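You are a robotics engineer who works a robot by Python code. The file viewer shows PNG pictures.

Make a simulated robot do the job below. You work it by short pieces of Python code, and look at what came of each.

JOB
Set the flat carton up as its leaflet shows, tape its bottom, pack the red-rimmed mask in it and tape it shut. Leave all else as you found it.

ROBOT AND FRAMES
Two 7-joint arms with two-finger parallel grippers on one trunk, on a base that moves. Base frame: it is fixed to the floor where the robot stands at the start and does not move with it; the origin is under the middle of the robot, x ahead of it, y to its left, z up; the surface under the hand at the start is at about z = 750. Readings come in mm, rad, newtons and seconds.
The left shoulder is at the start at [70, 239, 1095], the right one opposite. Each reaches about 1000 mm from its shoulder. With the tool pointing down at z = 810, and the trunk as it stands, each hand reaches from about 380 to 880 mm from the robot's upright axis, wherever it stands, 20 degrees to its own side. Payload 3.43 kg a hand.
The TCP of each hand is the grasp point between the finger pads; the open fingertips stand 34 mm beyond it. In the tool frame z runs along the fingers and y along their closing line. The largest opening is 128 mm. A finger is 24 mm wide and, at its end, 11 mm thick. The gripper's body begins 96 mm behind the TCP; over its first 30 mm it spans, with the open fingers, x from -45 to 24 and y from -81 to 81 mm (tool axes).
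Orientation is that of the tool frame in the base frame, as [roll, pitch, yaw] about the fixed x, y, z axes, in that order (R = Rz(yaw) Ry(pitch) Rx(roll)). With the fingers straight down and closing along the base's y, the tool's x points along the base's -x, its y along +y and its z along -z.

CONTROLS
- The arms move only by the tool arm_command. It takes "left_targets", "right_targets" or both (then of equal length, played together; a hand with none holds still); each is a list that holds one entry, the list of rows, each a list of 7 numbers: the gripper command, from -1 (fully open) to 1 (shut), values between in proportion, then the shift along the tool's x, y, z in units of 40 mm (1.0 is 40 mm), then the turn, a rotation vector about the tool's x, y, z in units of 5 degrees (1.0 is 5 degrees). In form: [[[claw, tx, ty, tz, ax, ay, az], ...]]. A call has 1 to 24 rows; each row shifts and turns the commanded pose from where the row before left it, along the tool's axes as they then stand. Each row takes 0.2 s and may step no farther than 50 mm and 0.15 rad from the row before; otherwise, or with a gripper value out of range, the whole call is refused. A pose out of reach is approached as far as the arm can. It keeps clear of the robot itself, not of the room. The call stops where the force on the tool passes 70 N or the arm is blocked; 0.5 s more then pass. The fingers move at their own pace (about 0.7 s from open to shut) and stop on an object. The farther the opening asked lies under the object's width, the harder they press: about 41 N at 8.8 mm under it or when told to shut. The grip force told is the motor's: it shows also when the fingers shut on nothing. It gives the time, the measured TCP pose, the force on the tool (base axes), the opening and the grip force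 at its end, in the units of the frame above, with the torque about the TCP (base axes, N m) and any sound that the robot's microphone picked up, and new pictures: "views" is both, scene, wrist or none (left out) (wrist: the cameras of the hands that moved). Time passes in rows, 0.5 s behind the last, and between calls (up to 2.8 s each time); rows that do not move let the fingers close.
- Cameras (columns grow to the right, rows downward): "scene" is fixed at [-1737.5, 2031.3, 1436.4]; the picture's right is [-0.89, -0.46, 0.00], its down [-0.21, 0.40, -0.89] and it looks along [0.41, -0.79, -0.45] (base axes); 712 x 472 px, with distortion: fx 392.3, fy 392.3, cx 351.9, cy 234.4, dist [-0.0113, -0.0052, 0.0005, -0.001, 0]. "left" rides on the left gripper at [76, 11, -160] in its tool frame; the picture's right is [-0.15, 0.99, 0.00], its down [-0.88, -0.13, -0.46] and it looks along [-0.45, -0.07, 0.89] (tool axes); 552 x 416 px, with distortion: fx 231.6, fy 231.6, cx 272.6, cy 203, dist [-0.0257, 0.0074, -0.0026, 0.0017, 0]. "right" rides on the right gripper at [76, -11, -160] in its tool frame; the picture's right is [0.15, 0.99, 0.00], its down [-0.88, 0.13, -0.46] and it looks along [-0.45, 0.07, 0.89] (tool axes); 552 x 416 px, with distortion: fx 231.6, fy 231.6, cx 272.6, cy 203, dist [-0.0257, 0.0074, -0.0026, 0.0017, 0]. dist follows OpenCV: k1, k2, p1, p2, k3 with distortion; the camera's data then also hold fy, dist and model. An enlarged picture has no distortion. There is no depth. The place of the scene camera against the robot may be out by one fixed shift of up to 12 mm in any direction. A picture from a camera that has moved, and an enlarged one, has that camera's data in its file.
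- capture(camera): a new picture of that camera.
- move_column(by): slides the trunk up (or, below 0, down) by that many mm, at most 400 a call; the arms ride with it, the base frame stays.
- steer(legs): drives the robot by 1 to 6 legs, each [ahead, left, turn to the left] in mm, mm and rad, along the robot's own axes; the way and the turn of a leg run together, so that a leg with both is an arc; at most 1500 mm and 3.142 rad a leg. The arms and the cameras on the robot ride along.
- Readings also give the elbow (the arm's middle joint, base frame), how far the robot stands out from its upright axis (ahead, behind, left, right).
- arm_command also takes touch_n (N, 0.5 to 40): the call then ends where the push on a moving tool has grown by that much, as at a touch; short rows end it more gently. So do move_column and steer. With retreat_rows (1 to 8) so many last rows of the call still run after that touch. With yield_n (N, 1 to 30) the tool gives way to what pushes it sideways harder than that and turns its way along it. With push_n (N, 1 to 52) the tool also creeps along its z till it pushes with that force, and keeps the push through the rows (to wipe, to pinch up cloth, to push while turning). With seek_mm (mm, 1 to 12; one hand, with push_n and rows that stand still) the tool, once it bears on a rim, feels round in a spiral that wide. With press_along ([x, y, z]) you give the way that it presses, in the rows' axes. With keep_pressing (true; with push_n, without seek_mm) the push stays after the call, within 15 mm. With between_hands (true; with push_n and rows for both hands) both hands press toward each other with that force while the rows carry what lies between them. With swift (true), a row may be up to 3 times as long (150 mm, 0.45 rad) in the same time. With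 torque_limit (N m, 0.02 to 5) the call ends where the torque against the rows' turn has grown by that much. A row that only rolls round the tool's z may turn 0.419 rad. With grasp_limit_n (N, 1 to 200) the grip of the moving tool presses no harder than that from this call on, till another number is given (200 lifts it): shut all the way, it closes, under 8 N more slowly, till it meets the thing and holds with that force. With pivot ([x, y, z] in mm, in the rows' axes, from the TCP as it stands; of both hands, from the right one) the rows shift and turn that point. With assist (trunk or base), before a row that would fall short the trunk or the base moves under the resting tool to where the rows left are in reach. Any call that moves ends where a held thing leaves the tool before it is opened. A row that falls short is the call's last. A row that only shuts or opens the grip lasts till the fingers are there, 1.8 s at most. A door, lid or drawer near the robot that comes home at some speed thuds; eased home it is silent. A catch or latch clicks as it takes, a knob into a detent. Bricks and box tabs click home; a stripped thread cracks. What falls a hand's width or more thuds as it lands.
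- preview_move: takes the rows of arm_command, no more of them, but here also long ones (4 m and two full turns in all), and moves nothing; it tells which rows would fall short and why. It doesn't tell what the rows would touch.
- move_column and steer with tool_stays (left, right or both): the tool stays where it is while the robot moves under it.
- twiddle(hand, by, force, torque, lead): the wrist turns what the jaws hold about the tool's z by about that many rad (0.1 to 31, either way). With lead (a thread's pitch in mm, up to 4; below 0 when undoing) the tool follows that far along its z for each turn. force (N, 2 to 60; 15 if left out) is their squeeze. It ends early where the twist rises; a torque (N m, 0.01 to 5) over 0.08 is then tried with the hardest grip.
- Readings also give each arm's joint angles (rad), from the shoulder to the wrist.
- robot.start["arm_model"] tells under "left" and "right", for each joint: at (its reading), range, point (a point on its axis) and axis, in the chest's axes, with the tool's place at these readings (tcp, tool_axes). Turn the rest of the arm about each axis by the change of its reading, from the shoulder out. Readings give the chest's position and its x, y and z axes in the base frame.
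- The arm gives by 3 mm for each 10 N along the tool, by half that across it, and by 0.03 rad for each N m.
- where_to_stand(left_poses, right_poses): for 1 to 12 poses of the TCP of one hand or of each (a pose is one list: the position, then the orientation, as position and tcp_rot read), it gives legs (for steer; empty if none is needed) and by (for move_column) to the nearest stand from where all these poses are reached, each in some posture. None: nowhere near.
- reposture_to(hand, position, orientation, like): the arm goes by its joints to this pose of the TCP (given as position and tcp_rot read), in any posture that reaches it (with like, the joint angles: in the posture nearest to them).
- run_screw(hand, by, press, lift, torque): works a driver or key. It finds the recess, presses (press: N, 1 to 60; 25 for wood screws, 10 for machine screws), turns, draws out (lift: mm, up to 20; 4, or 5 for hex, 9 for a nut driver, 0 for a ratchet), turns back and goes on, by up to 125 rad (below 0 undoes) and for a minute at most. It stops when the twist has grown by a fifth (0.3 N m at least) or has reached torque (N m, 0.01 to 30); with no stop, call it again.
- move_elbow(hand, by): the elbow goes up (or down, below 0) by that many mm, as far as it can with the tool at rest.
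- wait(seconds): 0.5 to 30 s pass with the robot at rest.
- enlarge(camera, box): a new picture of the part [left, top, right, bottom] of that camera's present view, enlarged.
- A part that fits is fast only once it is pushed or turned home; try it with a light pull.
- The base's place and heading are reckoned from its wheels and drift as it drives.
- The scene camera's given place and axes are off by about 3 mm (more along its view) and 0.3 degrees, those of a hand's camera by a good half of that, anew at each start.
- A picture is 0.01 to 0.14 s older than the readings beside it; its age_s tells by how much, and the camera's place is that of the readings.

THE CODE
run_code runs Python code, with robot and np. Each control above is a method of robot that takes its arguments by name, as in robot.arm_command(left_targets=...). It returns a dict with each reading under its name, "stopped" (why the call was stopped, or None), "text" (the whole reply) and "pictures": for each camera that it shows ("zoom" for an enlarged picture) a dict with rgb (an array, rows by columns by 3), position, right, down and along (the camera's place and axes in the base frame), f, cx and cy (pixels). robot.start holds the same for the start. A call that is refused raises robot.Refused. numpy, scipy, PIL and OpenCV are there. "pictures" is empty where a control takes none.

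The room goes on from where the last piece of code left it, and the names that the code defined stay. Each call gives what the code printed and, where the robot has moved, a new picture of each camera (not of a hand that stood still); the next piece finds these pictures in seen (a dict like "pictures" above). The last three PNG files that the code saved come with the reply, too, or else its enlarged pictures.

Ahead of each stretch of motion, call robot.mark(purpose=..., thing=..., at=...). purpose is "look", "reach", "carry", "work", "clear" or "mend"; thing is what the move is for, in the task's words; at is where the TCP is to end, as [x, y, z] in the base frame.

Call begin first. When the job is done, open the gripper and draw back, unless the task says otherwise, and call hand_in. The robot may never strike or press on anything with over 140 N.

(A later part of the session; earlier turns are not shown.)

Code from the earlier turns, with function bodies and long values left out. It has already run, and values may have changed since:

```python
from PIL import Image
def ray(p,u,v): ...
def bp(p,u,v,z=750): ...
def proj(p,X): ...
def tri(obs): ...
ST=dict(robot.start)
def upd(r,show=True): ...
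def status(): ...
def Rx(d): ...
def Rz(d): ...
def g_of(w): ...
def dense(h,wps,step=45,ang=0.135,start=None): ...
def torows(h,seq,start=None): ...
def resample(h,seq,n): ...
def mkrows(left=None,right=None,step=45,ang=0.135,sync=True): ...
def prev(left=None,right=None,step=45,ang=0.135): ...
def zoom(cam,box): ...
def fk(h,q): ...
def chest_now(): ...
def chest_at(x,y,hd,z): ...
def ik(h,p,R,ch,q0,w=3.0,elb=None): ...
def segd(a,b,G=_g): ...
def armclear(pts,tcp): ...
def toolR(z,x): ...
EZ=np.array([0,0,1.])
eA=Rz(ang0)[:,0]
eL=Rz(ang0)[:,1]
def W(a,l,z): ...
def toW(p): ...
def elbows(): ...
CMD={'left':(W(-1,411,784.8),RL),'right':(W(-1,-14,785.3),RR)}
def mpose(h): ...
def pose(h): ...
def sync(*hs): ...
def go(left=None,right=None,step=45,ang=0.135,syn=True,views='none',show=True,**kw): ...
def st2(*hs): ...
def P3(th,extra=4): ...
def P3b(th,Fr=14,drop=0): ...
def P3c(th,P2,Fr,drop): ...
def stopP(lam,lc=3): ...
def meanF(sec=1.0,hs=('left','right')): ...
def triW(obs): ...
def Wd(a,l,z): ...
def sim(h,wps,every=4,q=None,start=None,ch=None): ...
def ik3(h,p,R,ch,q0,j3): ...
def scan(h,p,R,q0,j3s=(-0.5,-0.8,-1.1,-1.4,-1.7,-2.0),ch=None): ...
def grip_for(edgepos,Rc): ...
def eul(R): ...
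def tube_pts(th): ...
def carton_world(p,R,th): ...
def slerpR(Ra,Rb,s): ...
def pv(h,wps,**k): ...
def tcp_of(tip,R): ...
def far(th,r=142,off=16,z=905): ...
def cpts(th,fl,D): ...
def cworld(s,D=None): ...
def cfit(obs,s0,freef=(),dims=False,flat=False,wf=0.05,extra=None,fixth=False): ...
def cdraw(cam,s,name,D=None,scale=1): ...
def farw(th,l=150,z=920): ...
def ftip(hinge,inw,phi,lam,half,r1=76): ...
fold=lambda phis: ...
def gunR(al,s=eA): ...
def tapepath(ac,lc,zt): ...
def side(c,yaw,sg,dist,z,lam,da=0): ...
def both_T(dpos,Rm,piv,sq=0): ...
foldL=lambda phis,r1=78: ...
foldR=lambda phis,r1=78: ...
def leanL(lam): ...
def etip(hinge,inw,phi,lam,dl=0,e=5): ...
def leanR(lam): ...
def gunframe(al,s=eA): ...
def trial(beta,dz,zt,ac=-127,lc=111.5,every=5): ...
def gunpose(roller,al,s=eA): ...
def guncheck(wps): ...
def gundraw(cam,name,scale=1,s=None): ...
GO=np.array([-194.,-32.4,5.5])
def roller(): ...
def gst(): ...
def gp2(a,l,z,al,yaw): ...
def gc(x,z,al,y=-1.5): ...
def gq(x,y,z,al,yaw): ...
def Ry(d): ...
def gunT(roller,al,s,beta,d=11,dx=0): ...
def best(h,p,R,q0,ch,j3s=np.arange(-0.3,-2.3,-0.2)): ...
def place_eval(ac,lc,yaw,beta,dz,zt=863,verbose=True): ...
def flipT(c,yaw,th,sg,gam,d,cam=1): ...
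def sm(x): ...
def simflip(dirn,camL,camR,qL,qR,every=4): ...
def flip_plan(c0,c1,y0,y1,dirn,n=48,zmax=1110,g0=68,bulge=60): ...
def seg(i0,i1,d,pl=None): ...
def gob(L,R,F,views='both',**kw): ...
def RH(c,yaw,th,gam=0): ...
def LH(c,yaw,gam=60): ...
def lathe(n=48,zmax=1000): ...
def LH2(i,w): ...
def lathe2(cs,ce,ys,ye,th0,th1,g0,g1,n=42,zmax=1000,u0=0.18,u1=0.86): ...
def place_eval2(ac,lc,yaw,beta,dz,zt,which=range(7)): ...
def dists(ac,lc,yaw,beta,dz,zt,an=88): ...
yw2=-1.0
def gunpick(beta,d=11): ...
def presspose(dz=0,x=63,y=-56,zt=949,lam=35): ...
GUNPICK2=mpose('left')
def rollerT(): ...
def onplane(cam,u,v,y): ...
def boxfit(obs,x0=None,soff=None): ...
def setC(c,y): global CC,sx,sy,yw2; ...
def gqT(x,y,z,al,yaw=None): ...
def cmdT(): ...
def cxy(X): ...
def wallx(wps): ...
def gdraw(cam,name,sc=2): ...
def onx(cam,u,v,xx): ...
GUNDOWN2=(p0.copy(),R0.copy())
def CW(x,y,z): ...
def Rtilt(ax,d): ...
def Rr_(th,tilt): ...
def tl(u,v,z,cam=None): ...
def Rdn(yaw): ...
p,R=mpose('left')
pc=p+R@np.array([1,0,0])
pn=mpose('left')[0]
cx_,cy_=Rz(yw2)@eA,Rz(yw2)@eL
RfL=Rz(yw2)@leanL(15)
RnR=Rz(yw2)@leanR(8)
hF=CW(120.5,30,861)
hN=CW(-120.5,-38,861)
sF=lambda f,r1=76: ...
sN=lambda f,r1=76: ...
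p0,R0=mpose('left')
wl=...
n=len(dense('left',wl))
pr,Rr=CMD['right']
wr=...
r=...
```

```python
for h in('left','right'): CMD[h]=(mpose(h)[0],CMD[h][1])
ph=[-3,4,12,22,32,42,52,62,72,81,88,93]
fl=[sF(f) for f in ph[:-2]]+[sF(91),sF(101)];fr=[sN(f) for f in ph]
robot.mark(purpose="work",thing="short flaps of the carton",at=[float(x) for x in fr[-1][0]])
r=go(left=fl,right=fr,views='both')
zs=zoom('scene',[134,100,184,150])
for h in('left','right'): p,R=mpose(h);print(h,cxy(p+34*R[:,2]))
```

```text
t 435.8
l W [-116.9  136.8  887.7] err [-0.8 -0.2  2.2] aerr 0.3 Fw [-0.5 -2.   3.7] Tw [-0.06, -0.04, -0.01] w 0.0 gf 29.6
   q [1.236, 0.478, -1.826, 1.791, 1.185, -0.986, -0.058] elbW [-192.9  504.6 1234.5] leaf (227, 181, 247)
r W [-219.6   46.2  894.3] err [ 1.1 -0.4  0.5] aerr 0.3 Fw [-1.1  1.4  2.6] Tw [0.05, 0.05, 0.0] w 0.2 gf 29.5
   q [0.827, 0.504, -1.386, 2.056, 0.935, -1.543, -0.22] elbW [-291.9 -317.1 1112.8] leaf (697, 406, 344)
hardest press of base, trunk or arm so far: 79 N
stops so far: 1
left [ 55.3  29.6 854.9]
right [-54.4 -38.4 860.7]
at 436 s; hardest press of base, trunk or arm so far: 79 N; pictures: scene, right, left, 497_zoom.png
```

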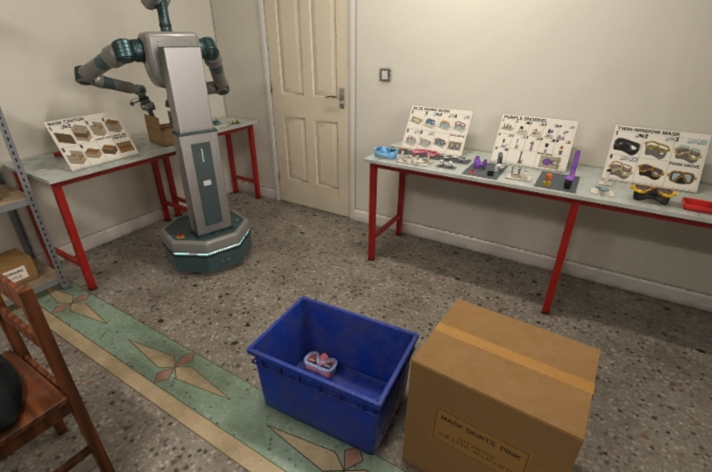

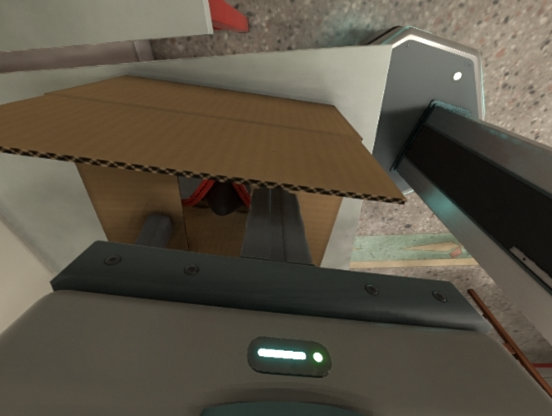

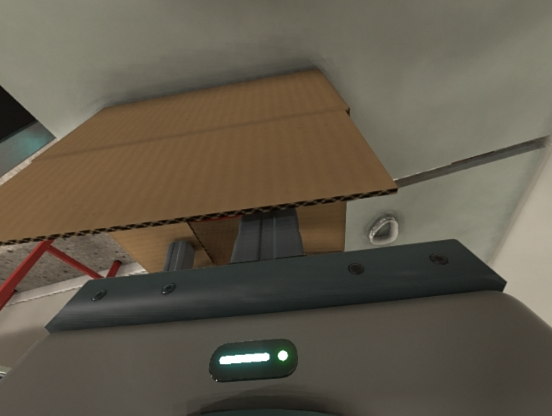

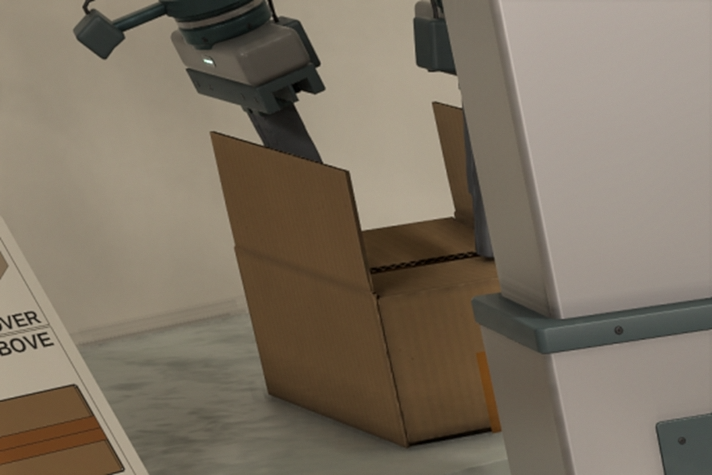

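```python
tipR=lambda x,z:(tcp_of(CW(x,-38,z),RnR),RnR)
wr=[tipR(-54.5+54.5*t,860.2)+(g_of(110*t),) for t in np.linspace(0,1,6)[1:]]+[tipR(0,857.5)+(g_of(110),1)]
LL=lambda lam:Rz(yw2)@leanL(lam)
hL=CW(0,85,864)
wp=lambda f,lam,dl:(tcp_of(etip(hL,-cy_,f,lam,dl),LL(lam)),LL(lam))
pl,Rl=CMD['left']
wl=[(pl+[0,0,25],Rl,None,2),(tcp_of(CW(45,42,935),LL(17)),LL(17),0.6),(tcp_of(CW(20,60,968),LL(19)),LL(19),g_of(60)),wp(0,20,-9)+(g_of(60),2)]
if pv('right',wr[4:]):
    robot.mark(purpose="work",thing="short flaps of the carton (hold both)",at=[float(x) for x in wr[-1][0]])
    r=go(right=wr)
    if not r['bad'] and ST['right_contact_force'][2]>1:
        robot.mark(purpose="reach",thing="left long flap of the carton",at=[float(x) for x in wl[-1][0]])
        r=go(left=wl,views='wrist');st2('right')
zs=zoom('scene',[134,100,184,150])
```

```text
every row is in reach
t 437.3
r W [-164.    48.5  891.8] err [ 1.4 -2.8  0.6] aerr 0.7 Fw [-1.9 -0.5  3.9] Tw [-0.05, 0.31, 0.01] w 110.4 gf 1.3
   q [0.878, 0.463, -1.36, 1.888, 1.004, -1.511, -0.337] elbW [-275.  -303.2 1122.1] leaf (688, 405, 358)
hardest press of base, trunk or arm so far: 79 N
stops so far: 1
t 439.5
l W [-176.5  199.1  989.8] err [0.9 2.3 0.6] aerr 0.2 Fw [-0.6 -0.3  0.5] Tw [-0.03, -0.02, -0.01] w 60.1 gf 0.1
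   q [1.344, 0.738, -1.778, 2.176, 1.211, -1.028, 0.024] elbW [-235.9  604.8 1289.3] leaf (278, 223, 189)
hardest press of base, trunk or arm so far: 79 N
stops so far: 1
t 439.5
r W [-163.7   48.7  892.3] err [ 1.7 -2.6  1.1] aerr 0.3 Fw [-3.7 -1.   6.1] Tw [-0.04, 0.17, -0.02] w 110.1 gf 0.3
   q [0.88, 0.464, -1.36, 1.894, 0.997, -1.511, -0.333] elbW [-273.8 -300.6 1122. ] leaf (690, 406, 358)
at 439 s; hardest press of base, trunk or arm so far: 79 N; pictures: scene, right, left, 502_zoom.png
```

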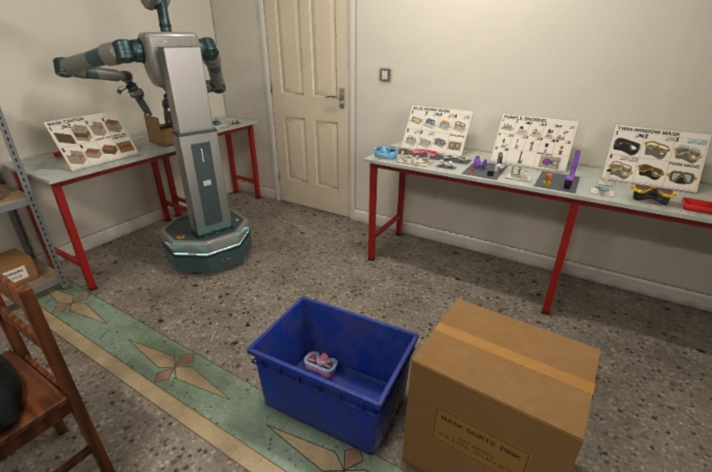

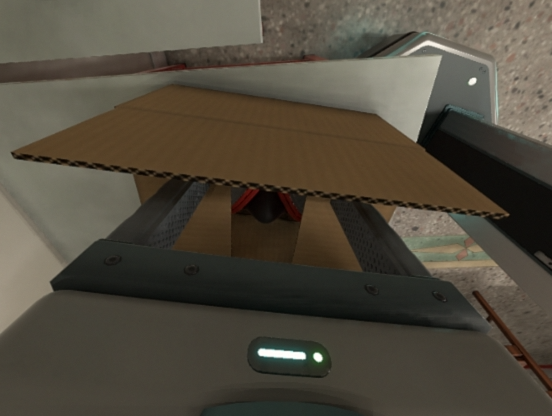

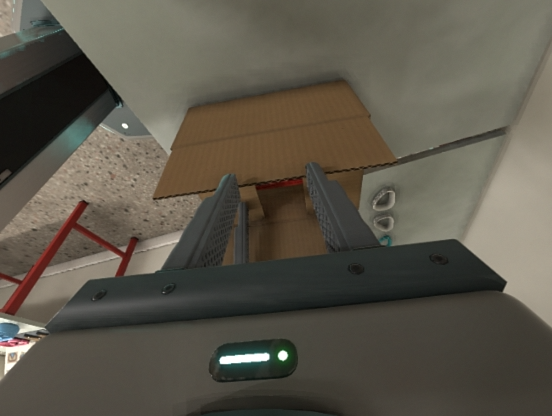

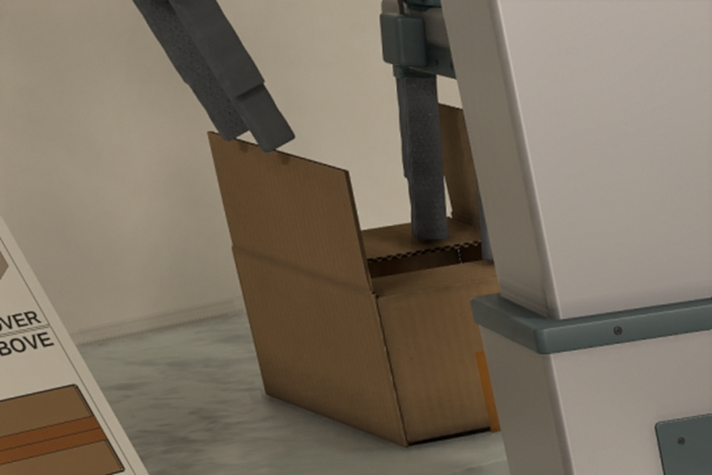

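```python
Lm,Rm_=seen['left'],seen['right']
for n,cam,uv,z in[('tLN',Lm,(153,197),950),('tLF',Lm,(398,162),950),('hLN',Lm,(170,150),864),('hLF',Lm,(371,117),864),('bLN',Lm,(190,106),750),('bLF',Lm,(345,80),750),('tRF',Rm_,(13,154),950),('tRN',Rm_,(509,216),950),('hRF',Rm_,(114,105),864),('hRN',Rm_,(418,144),864)]: print(n,cxy(bp(cam,*uv,z)))
p,R=mpose('left');print('tip',cxy(p+34*R[:,2]))
```

```text
tLN [-118.6   86.7  950. ]
tLF [115.5  87.3 950. ]
hLN [-125.2   84.   864. ]
hLF [120.1  86.3 864. ]
bLN [-121.1   87.7  750. ]
bLF [119.7  87.4 750. ]
tRF [119.9 -84.8 950. ]
tRN [-113.1  -87.6  950. ]
hRF [125.  -86.1 864. ]
hRN [-108.2  -91.6  864. ]
tip [  1.   93.9 957.9]
at 439 s; hardest press of base, trunk or arm so far: 79 N; pictures: none, as the robot has not moved
```

```python
CMD['left']=(mpose('left')[0],CMD['left'][1])
robot.mark(purpose="work",thing="left long flap of the carton",at=[float(x) for x in wp(84,35,9)[0]])
hL=CW(0,85.5,864)
r=go(left=[wp(0,20,6)],step=1.2,touch_n=3.5)
p,R=mpose('left');tipn=cxy(p+R[:,2]*34);dz=tipn[2]-etip(hL,-cy_,0,20)[2];print('tip',tipn,'dz',dz)
if r['stopped'] and abs(dz)<6:
    CMD['left']=(p,LL(20));hL=hL+dz*EZ
    r=go(left=[wp(1,20,2),wp(4,20,2.5),wp(8,20,2.5),wp(13,20,2.5),wp(18,20,2.5),wp(24,20,2.5),wp(30,20,2.5)],views='wrist');st2('right')
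zs=zoom('scene',[134,100,184,150])
```

```text
t 442.6
l W [-177.8  197.2  979.2] err [0. 0. 0.] aerr 0.0 Fw [-0.7 -0.4  0.1] Tw [0.03, -0.02, -0.03] w 60.1 gf 0.1
   q [1.325, 0.733, -1.785, 2.166, 1.189, -1.019, 0.026] elbW [-234.1  602.8 1283. ] leaf (271, 213, 186)
hardest press of base, trunk or arm so far: 79 N
stops so far: 1
stopped in row 13 (left hand): the force on the tool changed by as much as was asked; the commanded pose now lies on the row's line, as far along as the tool got
tip [ -0.5  92.2 947.2] dz -1.0898992833716648
t 444.5
l W [-174.1  157.9  968.2] err [-0.2  2.5  1.7] aerr 0.2 Fw [-1.1  2.3  6.1] Tw [-0.04, -0.09, 0.06] w 60.0 gf 0.0
   q [1.295, 0.63, -1.772, 2.117, 1.148, -1.037, 0.091] elbW [-215.9  565.5 1268.7] leaf (258, 211, 220)
hardest press of base, trunk or arm so far: 79 N
stops so far: 1
t 444.5
r W [-163.3   49.8  893.7] err [ 2.1 -1.4  2.5] aerr 0.3 Fw [-2.2  1.1  4.3] Tw [0.0, 0.08, -0.01] w 110.0 gf 0.0
   q [0.883, 0.464, -1.358, 1.895, 1.002, -1.515, -0.335] elbW [-273.9 -300.6 1123. ] leaf (690, 407, 357)
at 445 s; hardest press of base, trunk or arm so far: 79 N; pictures: scene, left, 506_zoom.png
```

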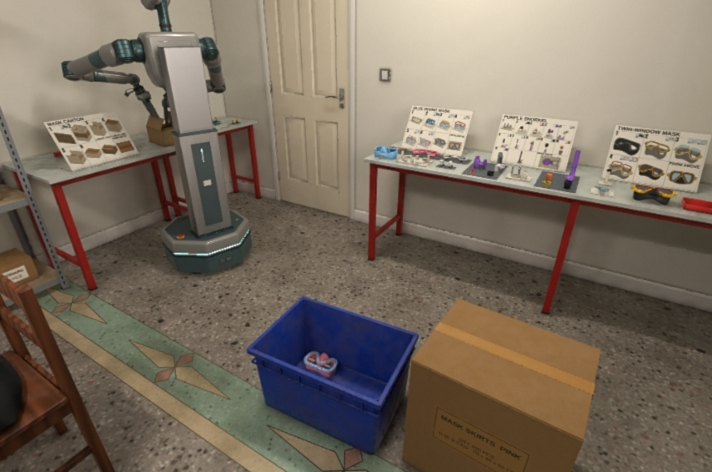

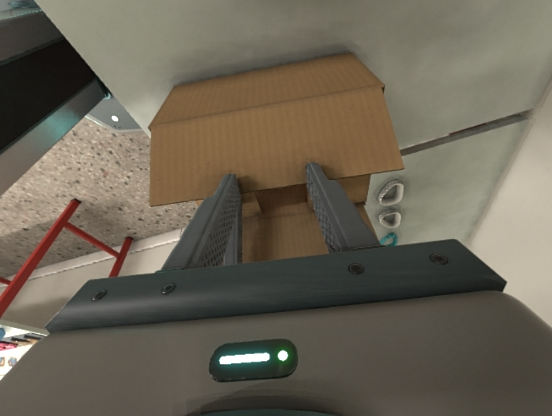

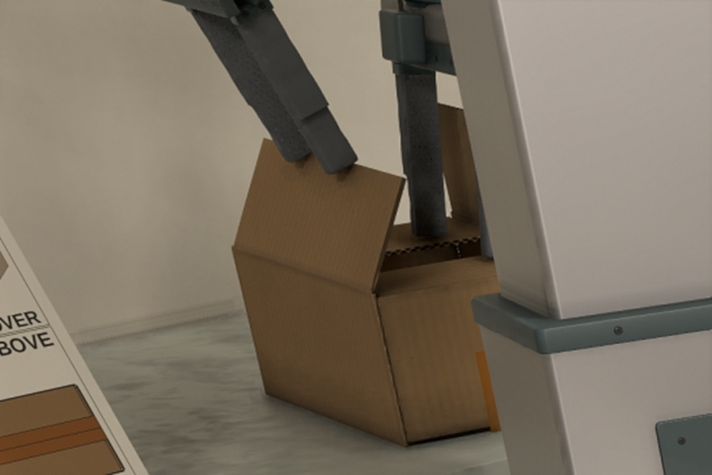

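```python
r=go(left=[wp(36,21,2.5),wp(42,22,2.5),wp(48,23,2.5),wp(54,24,2),wp(60,26,2),wp(66,28,3),wp(72,31,5),wp(78,33,7),wp(84,35,9)],views='wrist')
p,R=mpose('left');print('outer corner',cxy(p+R@np.array([12,0,34])),'inner',cxy(p+R@np.array([-12,0,34])))
zs=zoom('scene',[134,100,184,150])
```

```text
t 446.9
l W [-172.6  127.8  908. ] err [-0.7 -1.6  2.1] aerr 0.5 Fw [ 0.1 -1.7  5.7] Tw [-0.12, -0.0, 0.0] w 59.8 gf 0.1
   q [1.096, 0.67, -1.751, 1.993, 1.045, -0.698, -0.054] elbW [-252.3  581.8 1203.1] leaf (191, 126, 168)
hardest press of base, trunk or arm so far: 79 N
stops so far: 1
outer corner [ -0.8  24.2 873.3] inner [ -0.9   4.6 887.3]
at 447 s; hardest press of base, trunk or arm so far: 79 N; pictures: scene, left, 509_zoom.png
```

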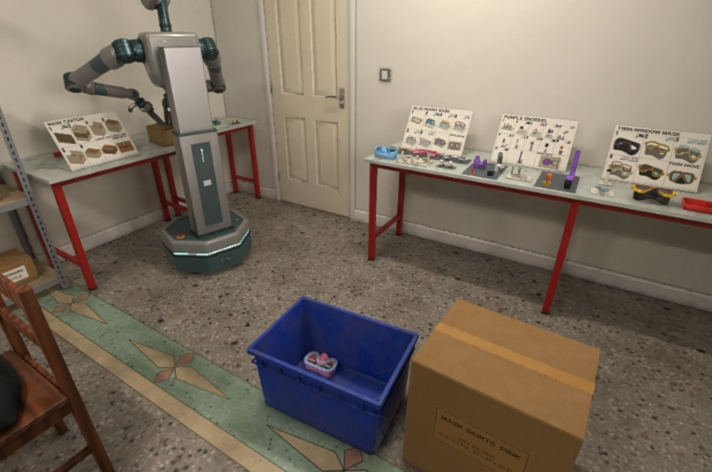

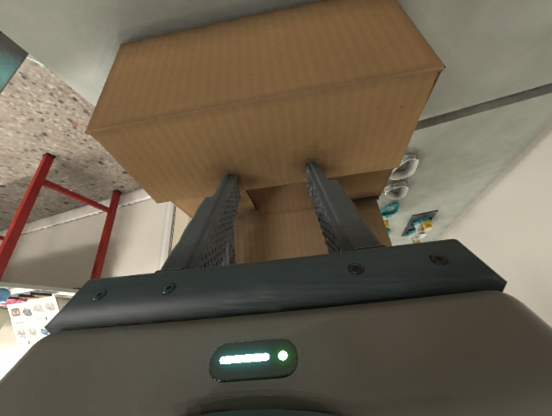

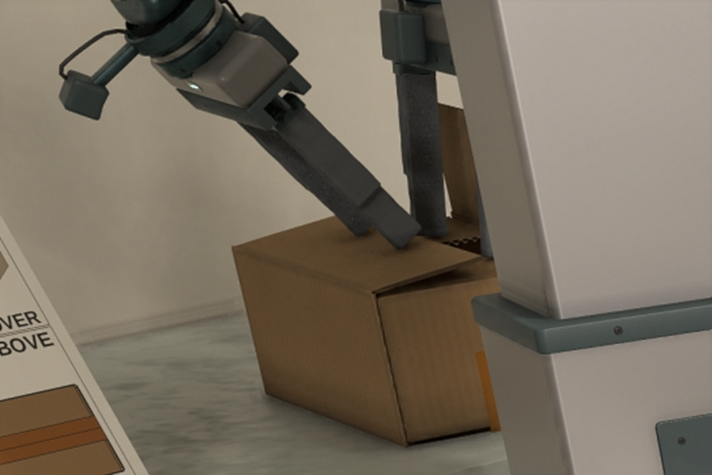

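```python
p,R=CMD['left']
r=go(left=[(p+5*cy_-9*EZ,R,None,3)])
p,R=mpose('left');print('outer corner',cxy(p+R@np.array([12,0,34])))
LR=lambda lam:Rz(yw2)@leanR(lam)
hR=CW(78,-85.5,863)
wr=lambda f,lam,dl:(tcp_of(etip(hR,cy_,f,lam,dl,e=0),LR(lam)),LR(lam))
CMD['right']=(mpose('right')[0],CMD['right'][1]);p,R=CMD['right']
Rr=[(p+Wd(0,-4,60),R,None,2),(tcp_of(CW(15,-55,968),LR(11)),LR(11)),(tcp_of(CW(58,-78,970),LR(17)),LR(17),1.0,2),(*wr(0,20,-8),1.0,2)]
if not r['bad'] and ST['left_contact_force'][2]>5 and pv('right',[w[:3] for w in Rr]+[wr(45,17,2),wr(90,12,0)]):
    robot.mark(purpose="reach",thing="right long flap of the carton",at=[float(x) for x in Rr[-1][0]])
    r=go(right=Rr,step=35,views='wrist');st2('left')
zs=zoom('scene',[134,100,184,150])
```

```text
t 447.9
l W [-173.   132.8  899.4] err [-0.7 -1.5  2.5] aerr 0.5 Fw [-0.2 -3.7  5.7] Tw [-0.17, 0.01, 0.0] w 59.8 gf 0.0
   q [1.082, 0.675, -1.756, 1.981, 1.044, -0.681, -0.07] elbW [-255.3  582.4 1199.3] leaf (187, 118, 160)
hardest press of base, trunk or arm so far: 79 N
stops so far: 1
outer corner [ -0.8  29.2 864.8]
every row is in reach
t 450.0
r W [-85.9   1.9 987.8] err [-2.9  0.5 -1.1] aerr 0.4 Fw [ 0.8 -1.1  0.3] Tw [0.02, 0.02, -0.02] w 0.2 gf 31.7
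   q [0.967, 0.593, -1.147, 1.817, 1.299, -1.449, -0.597] elbW [-274.9 -356.  1172. ] leaf (718, 538, 425)
hardest press of base, trunk or arm so far: 79 N
stops so far: 1
t 450.0
l W [-173.   133.2  899.2] err [-0.7 -1.2  2.3] aerr 0.5 Fw [-0.5 -2.3  5.5] Tw [-0.15, 0.11, 0.02] w 59.8 gf 0.1
   q [1.082, 0.677, -1.756, 1.983, 1.042, -0.681, -0.07] elbW [-255.3  582.5 1202. ] leaf (188, 119, 160)
at 450 s; hardest press of base, trunk or arm so far: 79 N; pictures: scene, right, left, 514_zoom.png
```

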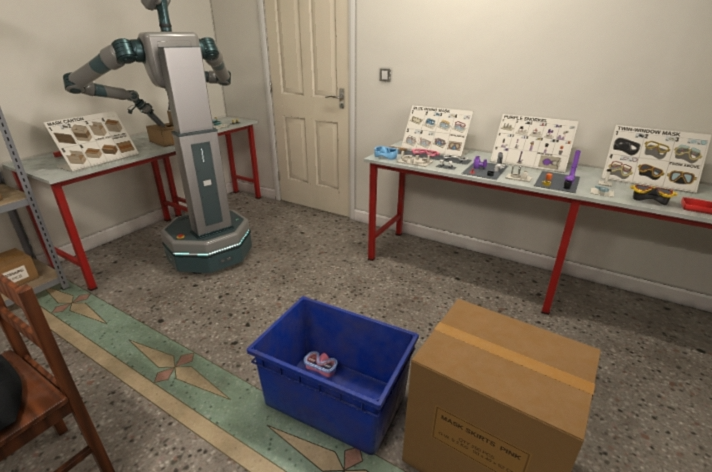

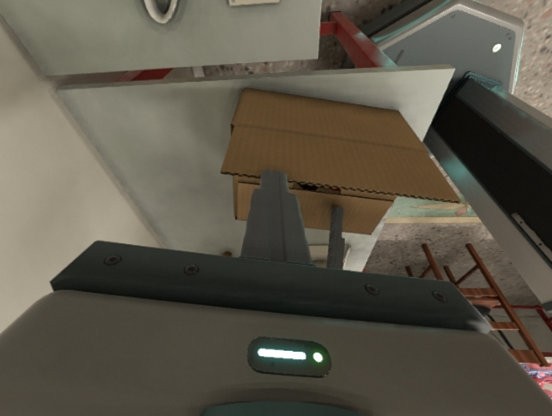

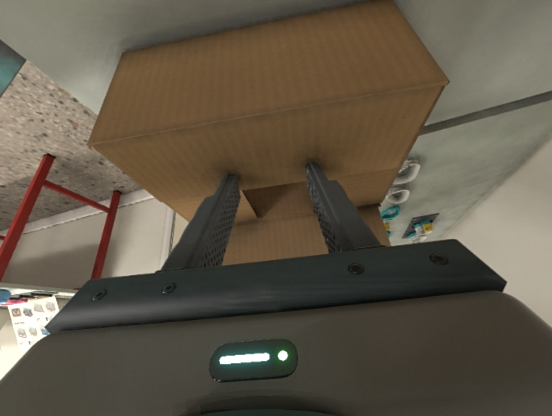

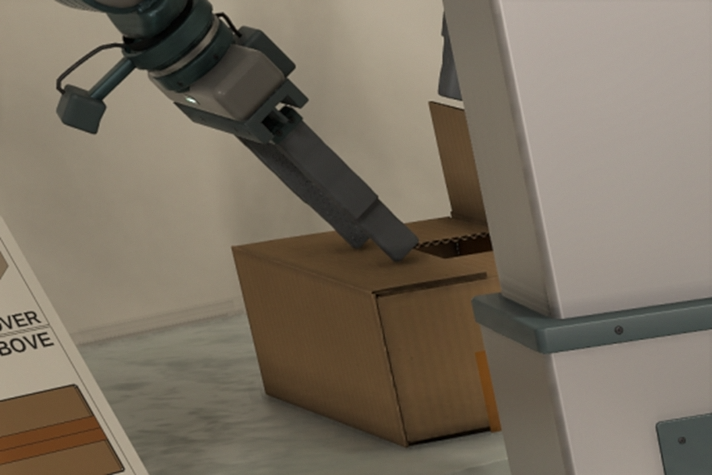

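```python
Rm_=seen['right'];a1,a2=cxy(bp(Rm_,221,172,950)),cxy(bp(Rm_,462,203,950));print(a1,a2)
ye=np.interp(78,[a2[0],a1[0]],[a2[1],a1[1]])+0.5;print(ye)
CMD['right']=(mpose('right')[0],CMD['right'][1])
hR=CW(78,float(np.clip(ye,-88,-83)),863)
robot.mark(purpose="work",thing="right long flap of the carton",at=[float(x) for x in wr(88,12,0)[0]])
r=go(right=[wr(0,20,6)],step=1.2,touch_n=3.5)
p,R=mpose('right');tipn=cxy(p+R[:,2]*34);dz=tipn[2]-etip(hR,cy_,0,20,e=0)[2];print('tip',tipn,'dz',dz)
if r['stopped'] and abs(dz)<6:
    CMD['right']=(p,LR(20));hR=hR+dz*EZ
    pl,Rl_=CMD['left']
    r=go(left=[(pl-2*EZ,Rl_,None,1)],right=[wr(0,20,2.5),wr(3,20,3.5),wr(7,20,3.5),wr(12,20,3.5),wr(18,20,3),wr(24,20,3),wr(30,19,2.5),wr(37,18,2.5),wr(44,17,2.5),wr(51,16,2),wr(58,15,2)],syn=False,views='wrist')
zs=zoom('scene',[134,100,184,150])
```

```text
[122.  -85.4 950. ] [-113.6  -87.7  950. ]
-85.3295415959253
t 452.1
r W [-82.9   2.4 980.8] err [0. 0. 0.] aerr 0.0 Fw [-0.6 -1.2  0.4] Tw [-0.03, 0.04, 0.02] w 0.2 gf 31.4
   q [0.962, 0.59, -1.15, 1.803, 1.292, -1.442, -0.606] elbW [-273.5 -352.5 1169.8] leaf (717, 537, 426)
hardest press of base, trunk or arm so far: 79 N
stops so far: 1
stopped in row 8 (right hand): the force on the tool changed by as much as was asked; the commanded pose now lies on the row's line, as far along as the tool got
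tip [ 78.1 -86.7 948.8] dz -0.20000000000004547
t 454.7
l W [-171.7  132.5  899.9] err [ 0.6 -1.9  5. ] aerr 0.8 Fw [-0.9 -1.   4.5] Tw [-0.06, 0.03, 0.02] w 59.8 gf 0.1
   q [1.08, 0.677, -1.756, 1.979, 1.047, -0.675, -0.075] elbW [-254.3  586.2 1199.9] leaf (185, 116, 158)
r W [-90.7  76.5 944.3] err [-1.5  0.2  2.4] aerr 0.3 Fw [-1.5  0.1  5.1] Tw [0.0, 0.08, 0.01] w 0.2 gf 31.9
   q [0.958, 0.415, -1.241, 1.731, 1.15, -1.466, -0.489] elbW [-245.4 -282.5 1147.3] leaf (679, 442, 358)
hardest press of base, trunk or arm so far: 79 N
stops so far: 1
at 455 s; hardest press of base, trunk or arm so far: 79 N; pictures: scene, right, 518_zoom.png
```

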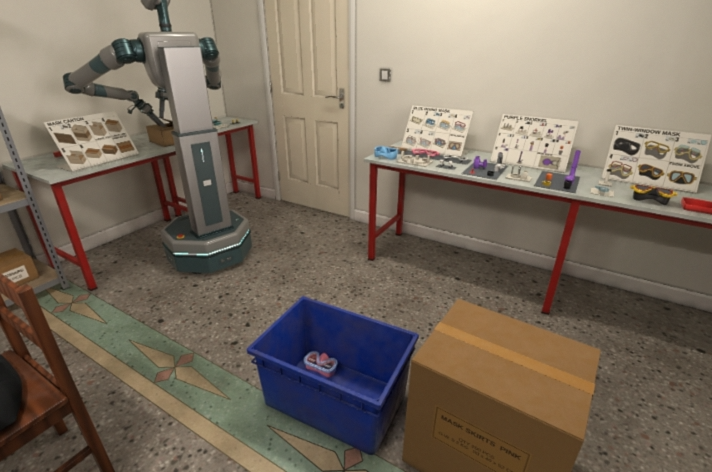

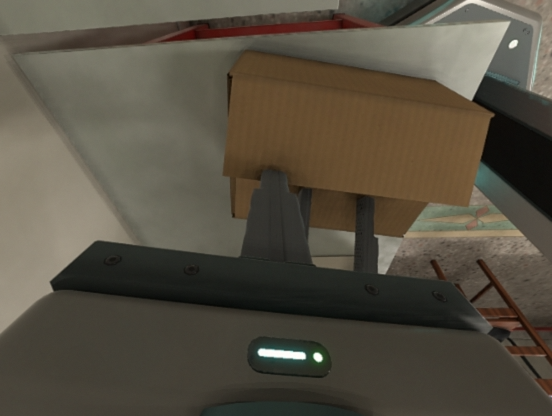

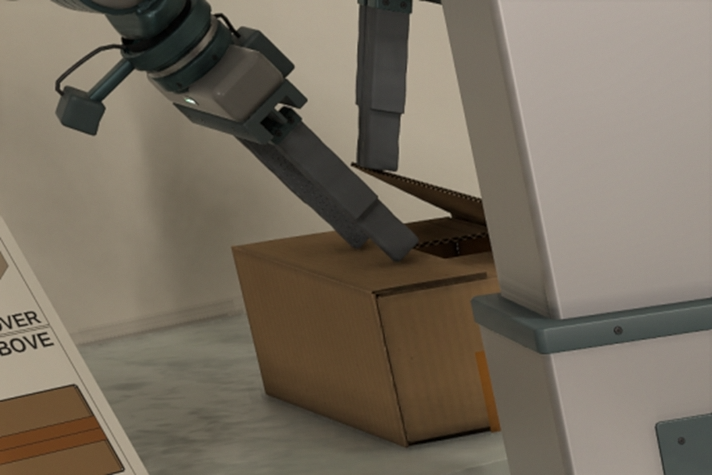

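```python
hR=hR+1.5*cy_
r=go(right=[wr(65,14,2),wr(72,13,1),wr(78,12,0),wr(83,12,0)],show=False)
p,R=mpose('right');print('tip',cxy(p+34*R[:,2]),'cmd',cxy(CMD['right'][0]+34*CMD['right'][1][:,2]))
t0=cxy(p+34*R[:,2]);dzc=CMD['right'][0][2]-p[2]
RR=LR(8)
r=go(right=[(tcp_of(CW(78,0,872+dzc),LR(10)),LR(10),None,1),(tcp_of(CW(78,0.5,866.5+dzc-0.5),RR),RR,None,2)],views='wrist');st2('left')
p,R=mpose('right');print('outer corner',cxy(p+R@np.array([12,0,34])),'inner',cxy(p+R@np.array([-12,0,34])))
zr=zoom('right',[200,110,430,275]);zs=zoom('scene',[134,110,184,150])
```

```text
hardest press of base, trunk or arm so far: 79 N
stops so far: 1
tip [ 76.8  -1.  877.2] cmd [ 78.    1.1 876.3]
t 457.1
r W [-90.4  95.9 901.5] err [ 0.4 -0.1  2.8] aerr 0.2 Fw [-0.7 -0.6  4.7] Tw [-0.03, 0.05, -0.03] w 0.2 gf 32.2
   q [0.953, 0.312, -1.325, 1.627, 1.047, -1.501, -0.452] elbW [-238.8 -240.5 1136.7] leaf (647, 385, 346)
hardest press of base, trunk or arm so far: 79 N
stops so far: 1
t 457.1
l W [-171.5  132.7  899.9] err [ 0.7 -1.6  5. ] aerr 0.8 Fw [-0.2 -0.8  4.7] Tw [-0.08, 0.04, 0.04] w 59.8 gf 0.0
   q [1.08, 0.677, -1.756, 1.979, 1.045, -0.675, -0.073] elbW [-254.3  586.2 1199.9] leaf (185, 116, 157)
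outer corner [ 78.3 -11.6 866.2] inner [ 78.3  12.2 869.4]
at 457 s; hardest press of base, trunk or arm so far: 79 N; pictures: scene, right, 522_zoom.png, 523_zoom.png
```

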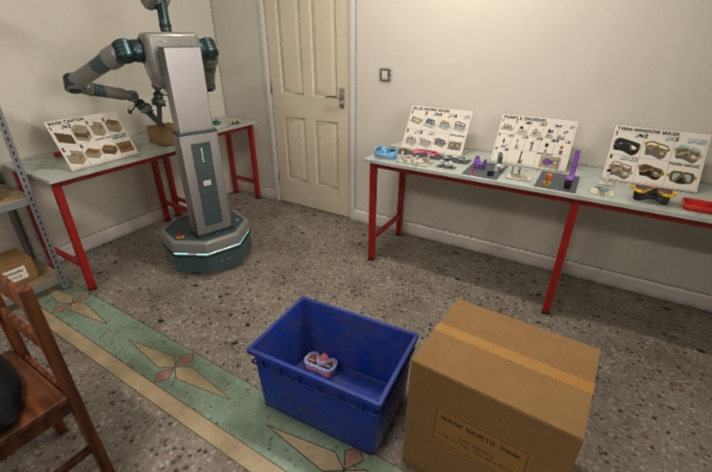

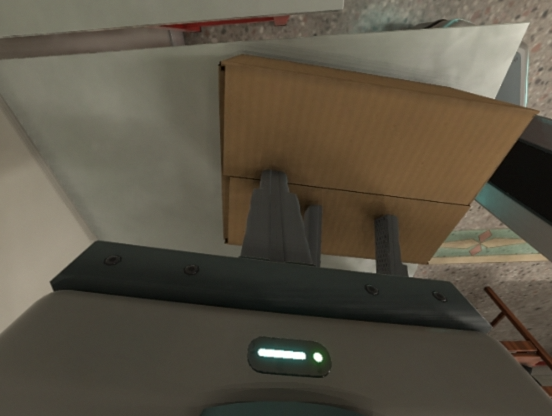

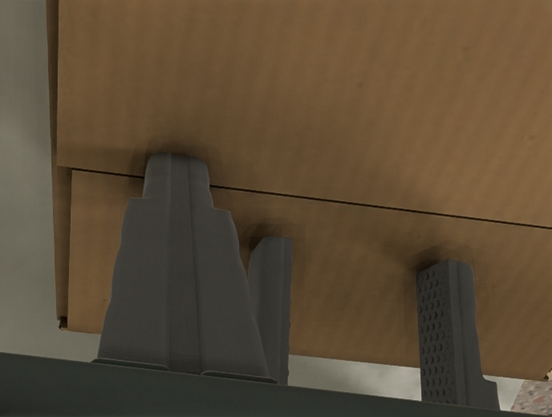

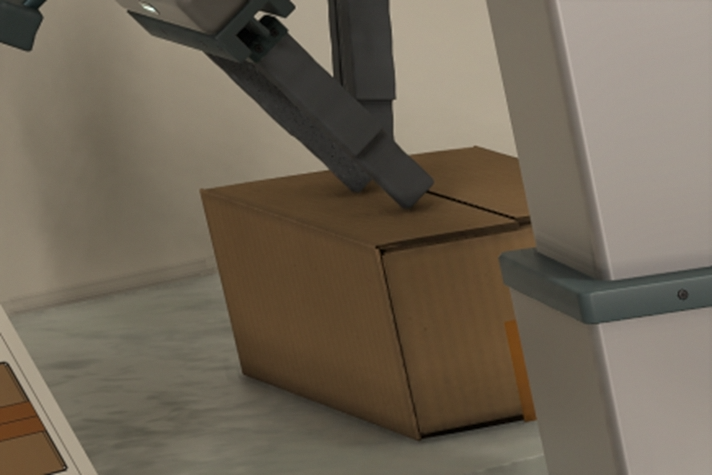

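```python
for uv in[(72,169),(552,228)]: print('seam',cxy(bp(zr,*uv,866)))
print('ends',cxy(bp(zr,57,166,866)),cxy(bp(zr,73,171,866)))
ys_=np.interp(78,[cxy(bp(zr,552,228,866))[0],cxy(bp(zr,72,169,866))[0]],[cxy(bp(zr,552,228,866))[1],cxy(bp(zr,72,169,866))[1]]);print(ys_)
tipc=CMD['right'][0]+34*CMD['right'][1][:,2]
dy=float(np.clip(ys_-0.3,-3,3))
w=[(tcp_of(tipc+cy_*dy*t-EZ*1.2*t,LR(8-6.5*t)),LR(8-6.5*t)) for t in(0.5,1.0)]
robot.mark(purpose="work",thing="long flaps of the carton (hold them shut)",at=[float(x) for x in w[-1][0]])
r=go(right=w,show=False)
r=go(right=[(None,None,None,4)],push_n=14,keep_pressing=True,press_along=(CMD['right'][1].T@(-EZ)).tolist());st2('left')
p,R=mpose('right');print('outer corner',cxy(p+R@np.array([12,0,34])),'inner',cxy(p+R@np.array([-12,0,34])))
zs=zoom('scene',[134,110,184,150])
```

```text
seam [115.8   2.  866. ]
seam [-73.9  -1.3 866. ]
ends [121.4   1.6 866. ] [115.3   2.8 866. ]
1.342435424354244
hardest press of base, trunk or arm so far: 79 N
stops so far: 1
t 459.0
r W [-92.3 100.4 899.4] err [0. 0. 0.] aerr 0.0 Fw [-1.8 -2.4 14.3] Tw [-0.21, 0.01, 0.01] w 0.2 gf 31.3
   q [0.981, 0.251, -1.374, 1.587, 1.011, -1.585, -0.407] elbW [-226.4 -216.9 1144.7] leaf (629, 357, 333)
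hardest press of base, trunk or arm so far: 79 N
stops so far: 1
t 459.0
l W [-171.5  132.7  899.7] err [ 0.7 -1.6  4.8] aerr 0.7 Fw [ 1.  -0.6  3.4] Tw [-0.09, -0.0, -0.01] w 59.8 gf 0.2
   q [1.08, 0.677, -1.756, 1.977, 1.047, -0.675, -0.077] elbW [-254.3  586.2 1199.9] leaf (187, 118, 159)
outer corner [ 76.9 -10.9 865.1] inner [ 76.9  13.1 865.7]
at 459 s; hardest press of base, trunk or arm so far: 79 N; pictures: scene, right, 527_zoom.png
```

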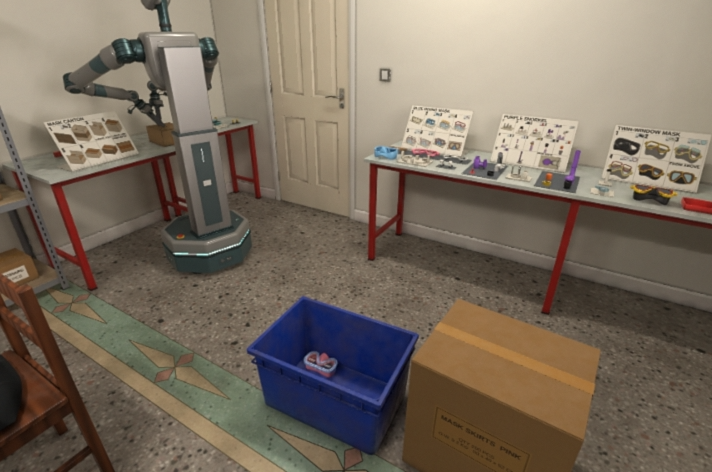

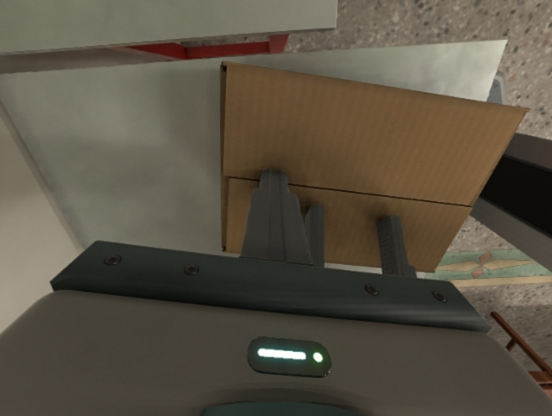

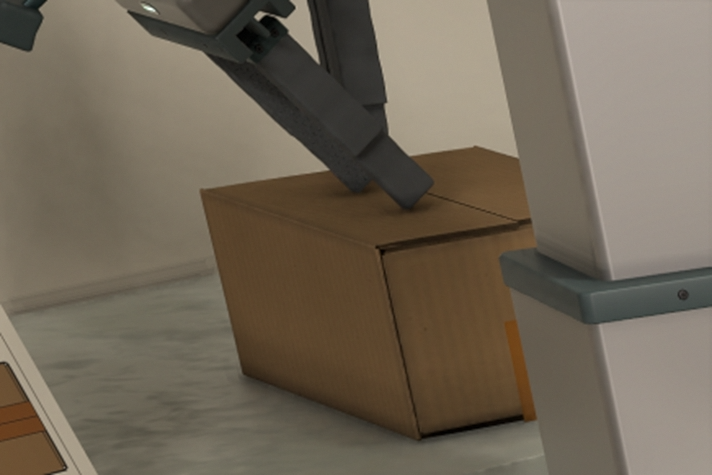

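```python
setC((-168.5,93.7),5.6);cx_,cy_=Rz(yw2)@eA,Rz(yw2)@eL
pd2,Rd2=GUNDOWN2;R0g=Rd2@Ry(10);Rlev=toolR(-EZ,R0g[:,0])
# point of the handle that the model calls H for GDX=0, from the pose in which the gun was laid down
Hs=pd2+Rd2[:,2]*12.5-R0g[:,0]*3.5;print(Hs,np.degrees(np.arctan2(Rlev[1,0],Rlev[0,0]))-90)
def gunpick2(beta,d):
    R=Rlev@Ry(-beta);H=np.array([Hs[0],Hs[1],778.6]);return H-R[:,2]*d,R
ZT=866
def toprun():
    return [gqT(-127,-2,ZT-57,86),gqT(-127,-2,ZT+12,82),gqT(-60,-2,ZT+9,78),gqT(20,-2,ZT+8,72),gqT(108,-2,ZT+6,45),gqT(138,-2,ZT+5,45),gqT(128,-2,ZT-10,43),gqT(128,-2,ZT-70,43),gqT(139,-2,ZT-40,44),gqT(128,-2,ZT-13,43),gqT(128,-2,ZT-55,43),gqT(130,-2,ZT-55,54)]
for BETA in(14,20):
    GD,GDX=12.5,0;pg,Rg=gunpick2(BETA,GD);Ru=gqT(0,0,1000,80)[1]
    carry=[(pg+[0,0,130],Rg),(W(-105,570,1100),slerpR(Rg,Ru,0.22)),(W(-165,395,1230),slerpR(Rg,Ru,0.60)),gqT(-110,80,ZT+110,70),gqT(-150,10,ZT+20,72),gqT(-148,-2,ZT-57,82)]
    q0,e,_,pts=ik('left',pg,Rg,chest_now(),[0.9,1.17,-1.4,1.23,1.63,-0.98,-1.19],w=1);print('BETA',BETA,'pick',q0.round(2),e,armclear(pts,pg),'wall',max(wallx(dense('left',carry+toprun(),start=(pg,Rg)))))
    q=sim('left',carry+toprun(),every=4,q=q0,start=(pg,Rg))
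```

```text
[1030.4  641.8  778.1] 2.2876549991991197
BETA 14 pick [ 0.8  1.1 -1.3  1.   1.8 -0.9 -1.4] 0.002666384782027135 (207, 120, 205) wall (1105, 1112)
0 [-98.2 692.5 834.1] [0.82, 1.15, -1.34, 1.16, 1.76, -0.95, -1.31] 0.0 0.0 elbW [-407.7  718.5 1239.4] wr [-120.3  745.1 1063.1] (236, 148, 206)
4 [-100.9  643.5  992.4] [1.07, 1.26, -1.31, 1.45, 1.71, -1.33, -0.81] 0.0 0.0 elbW [-416.3  739.  1303.3] wr [ -90.4  702.  1220.9] (297, 255, 196)
8 [-111.7  550.6 1114.4] [1.27, 1.17, -1.29, 1.52, 1.92, -1.71, -0.15] 0.0 0.0 elbW [-373.   722.6 1325.7] wr [ -45.8  637.3 1323.9] (312, 308, 184)
12 [-138.3  472.8 1172.2] [1.32, 1.14, -1.3, 1.58, 2.21, -1.74, 0.44] 0.0 0.0 elbW [-359.8  716.1 1331.9] wr [ -42.   601.1 1345.4] (317, 316, 189)
16 [-165.  395. 1230.] [1.35, 1.17, -1.31, 1.73, 2.49, -1.55, 1.0] 0.0 0.0 elbW [-369.6  722.3 1339. ] wr [ -69.2  568.1 1358.7] (325, 324, 223)
20 [-199.   307.5 1206.9] [1.26, 1.2, -1.4, 1.97, 2.61, -1.13, 1.41] 0.0 0.0 elbW [-386.2  728.8 1322.5] wr [-126.2  514.4 1294.1] (310, 294, 214)
24 [-233.   220.  1183.8] [1.2, 1.19, -1.54, 2.24, 2.61, -0.58, 1.82] 0.0 0.0 elbW [-386.8  726.6 1306.1] wr [-207.4  446.9 1243.4] (294, 229, 208)
28 [-276.6  126.8 1113. ] [1.16, 0.98, -1.83, 2.38, 2.47, -0.03, 1.97] 0.0 0.0 elbW [-324.8  678.2 1261.6] wr [-280.8  356.5 1167.1] (245, 165, 165)
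32 [-314.2   87.6 1007.8] [0.9, 0.83, -1.88, 2.27, 2.2, 0.16, 1.73] 0.0 0.0 elbW [-326.2  635.8 1174.1] wr [-332.6  315.9 1064.7] (159, 123, 141)
36 [-219.8   96.8 1074.5] [1.08, 0.86, -1.73, 2.18, 2.48, -0.08, 1.85] 0.0 0.0 elbW [-299.7  642.9 1225.6] wr [-230.4  325.9 1130.3] (209, 130, 136)
40 [ -76.1  110.9 1062.1] [1.06, 0.74, -1.53, 1.69, 2.7, -0.54, 1.9] 0.0 0.0 elbW [-268.5  601.5 1209.3] wr [ -74.7  341.2 1113.9] (193, 159, 192)
44 [  83.9  126.6 1033.2] [1.12, 0.37, -1.48, 0.75, 2.86, -1.18, 2.06] 0.0 0.0 elbW [-196.1  459.6 1198. ] wr [ 101.6  358.4 1073.6] (188, 184, 339)
48 [ 87.7 127.  986.2] [1.08, 0.23, -1.47, 0.44, 2.86, -1.35, 1.97] 0.0 0.0 elbW [-194.3  401.9 1175. ] wr [ 106.1  358.9 1025.8] (162, 157, 339)
52 [ 49.3 123.2 989.4] [1.03, 0.43, -1.45, 0.92, 2.8, -1.04, 1.88] 0.0 0.0 elbW [-220.   487.  1170.8] wr [  60.2  354.4 1035.6] (158, 150, 294)
BETA 20 pick [ 0.7  1.1 -1.2  1.   1.9 -0.9 -1.6] 0.004213732976699076 (200, 110, 203) wall (1120, 1119)
0 [-98.6 693.7 833.7] [0.75, 1.14, -1.26, 1.09, 1.89, -0.95, -1.46] 0.0 0.0 elbW [-414.9  718.3 1230.7] wr [-129.9  768.1 1055.5] (230, 138, 204)
4 [-101.2  644.2  992.2] [0.99, 1.29, -1.24, 1.44, 1.79, -1.27, -0.88] 0.0 0.0 elbW [-431.4  744.1 1301. ] wr [-105.   722.1 1215. ] (299, 248, 195)
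8 [-111.7  550.6 1114.4] [1.21, 1.22, -1.22, 1.57, 1.93, -1.62, -0.15] 0.0 0.0 elbW [-395.   733.  1323.1] wr [ -67.2  649.6 1324.1] (312, 306, 184)
12 [-138.3  472.8 1172.2] [1.28, 1.19, -1.23, 1.66, 2.17, -1.66, 0.47] 0.0 0.0 elbW [-379.9  726.7 1330.2] wr [ -65.   605.4 1353.2] (317, 316, 189)
16 [-165.  395. 1230.] [1.32, 1.2, -1.24, 1.8, 2.4, -1.5, 1.06] 0.0 0.0 elbW [-382.2  728.7 1338.9] wr [ -88.2  565.3 1374.3] (326, 326, 223)
20 [-198.8  307.4 1207.4] [1.25, 1.21, -1.33, 2.02, 2.48, -1.12, 1.54] 0.0 0.0 elbW [-389.1  730.4 1324.2] wr [-135.3  506.9 1316.3] (312, 304, 214)
24 [-232.6  219.7 1184.7] [1.22, 1.18, -1.49, 2.26, 2.41, -0.63, 2.06] 0.0 0.0 elbW [-380.6  724.3 1310.2] wr [-204.2  438.9 1267.6] (297, 253, 221)
28 [-276.1  126.4 1114.2] [1.43, 0.92, -2.08, 2.39, 2.1, 0.03, 2.43] 0.0 0.0 elbW [-286.9  662.  1319.5] wr [-272.1  349.7 1190.6] (303, 186, 186)
32 [-314.1   87.2 1009.1] [1.32, 0.65, -2.37, 2.32, 2.11, 0.48, 2.0] 0.0 0.0 elbW [-228.   579.1 1264.8] wr [-330.1  308.5 1089.5] (254, 139, 155)
36 [-219.5   96.5 1075.7] [1.31, 0.82, -1.96, 2.21, 2.21, -0.01, 2.21] 0.0 0.0 elbW [-264.   630.2 1280.6] wr [-224.5  318.8 1154.6] (266, 158, 160)
40 [ -75.5  110.6 1063.2] [1.12, 0.72, -1.55, 1.69, 2.54, -0.58, 2.09] 0.0 0.0 elbW [-256.9  597.5 1225.5] wr [ -63.6  334.6 1136.5] (211, 182, 215)
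44 [  84.8  126.3 1034.1] [1.16, 0.32, -1.48, 0.65, 2.77, -1.29, 2.1] 0.0 0.0 elbW [-185.5  438.2 1208.7] wr [ 119.9  352.6 1091.2] (199, 197, 360)
47 [ 80.5 125.9 954.9] [1.08, 0.1, -1.48, 0.17, 2.78, -1.5, 1.94] 6.6 1.0 elbW [-191.1  348.9 1172.8] wr [ 108.   352.4 1015. ] (169, 164, 341)
48 [ 88.6 126.7 987. ] [1.12, 0.11, -1.48, 0.17, 2.78, -1.52, 1.97] 1.5 0.2 elbW [-183.   349.3 1189.1] wr [ 122.6  353.1 1044.2] (186, 183, 356)
50 [ 80.5 125.9 969.9] [1.09, 0.11, -1.48, 0.17, 2.78, -1.52, 1.96] 2.4 0.4 elbW [-187.7  349.1 1179.4] wr [ 114.   352.4 1026.8] (176, 172, 347)
52 [ 50.  122.9 990.5] [1.08, 0.41, -1.48, 0.88, 2.72, -1.09, 1.96] 0.0 0.0 elbW [-209.   478.  1184.5] wr [  75.5  348.3 1055.8] (173, 167, 312)
at 459 s; hardest press of base, trunk or arm so far: 79 N; pictures: none, as the robot has not moved
```

```python
import inspect
print(GO,Hs,Rlev,GUNDOWN2, GUNPICK2)
st2()
cl=robot.capture(camera='left')['pictures']['left'];cr=robot.capture(camera='right')['pictures']['right'];cs=robot.capture(camera='scene')['pictures']['scene']
Image.fromarray(np.hstack([cl['rgb'],cr['rgb']])).save('lr.png')
zs=zoom('scene',[100,90,220,170]);Image.fromarray(zs['rgb']).save('zs.png')
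Image.fromarray(cs['rgb']).save('sc.png')
```

```text
[-194.   -32.4    5.5] [1030.4  641.8  778.1] [[-0.  1. -0.]
 [ 1.  0. -0.]
 [ 0. -0. -1.]] (array([1030.2,  647.5,  790.4]), array([[-0. ,  1. ,  0. ],
       [ 1. ,  0. , -0.2],
       [-0.2, -0. , -1. ]])) (array([1031.9,  643.9,  790.9]), array([[-0. ,  1. ,  0. ],
       [ 1. ,  0. , -0.2],
       [-0.2, -0. , -1. ]]))
t 459.0
l W [-171.5  132.7  899.7] err [ 0.7 -1.6  4.8] aerr 0.7 Fw [ 1.  -0.6  3.4] Tw [-0.09, -0.0, -0.01] w 59.8 gf 0.2
   q [1.08, 0.677, -1.756, 1.977, 1.047, -0.675, -0.077] elbW [-254.3  586.2 1199.9] leaf (187, 118, 159)
r W [-92.3 100.4 899.4] err [0. 0. 0.] aerr 0.0 Fw [-1.8 -2.4 14.3] Tw [-0.21, 0.01, 0.01] w 0.2 gf 31.3
   q [0.981, 0.251, -1.374, 1.587, 1.011, -1.585, -0.407] elbW [-226.4 -216.9 1144.7] leaf (629, 357, 333)
at 459 s; hardest press of base, trunk or arm so far: 79 N; pictures: lr.png, zs.png, sc.png
```

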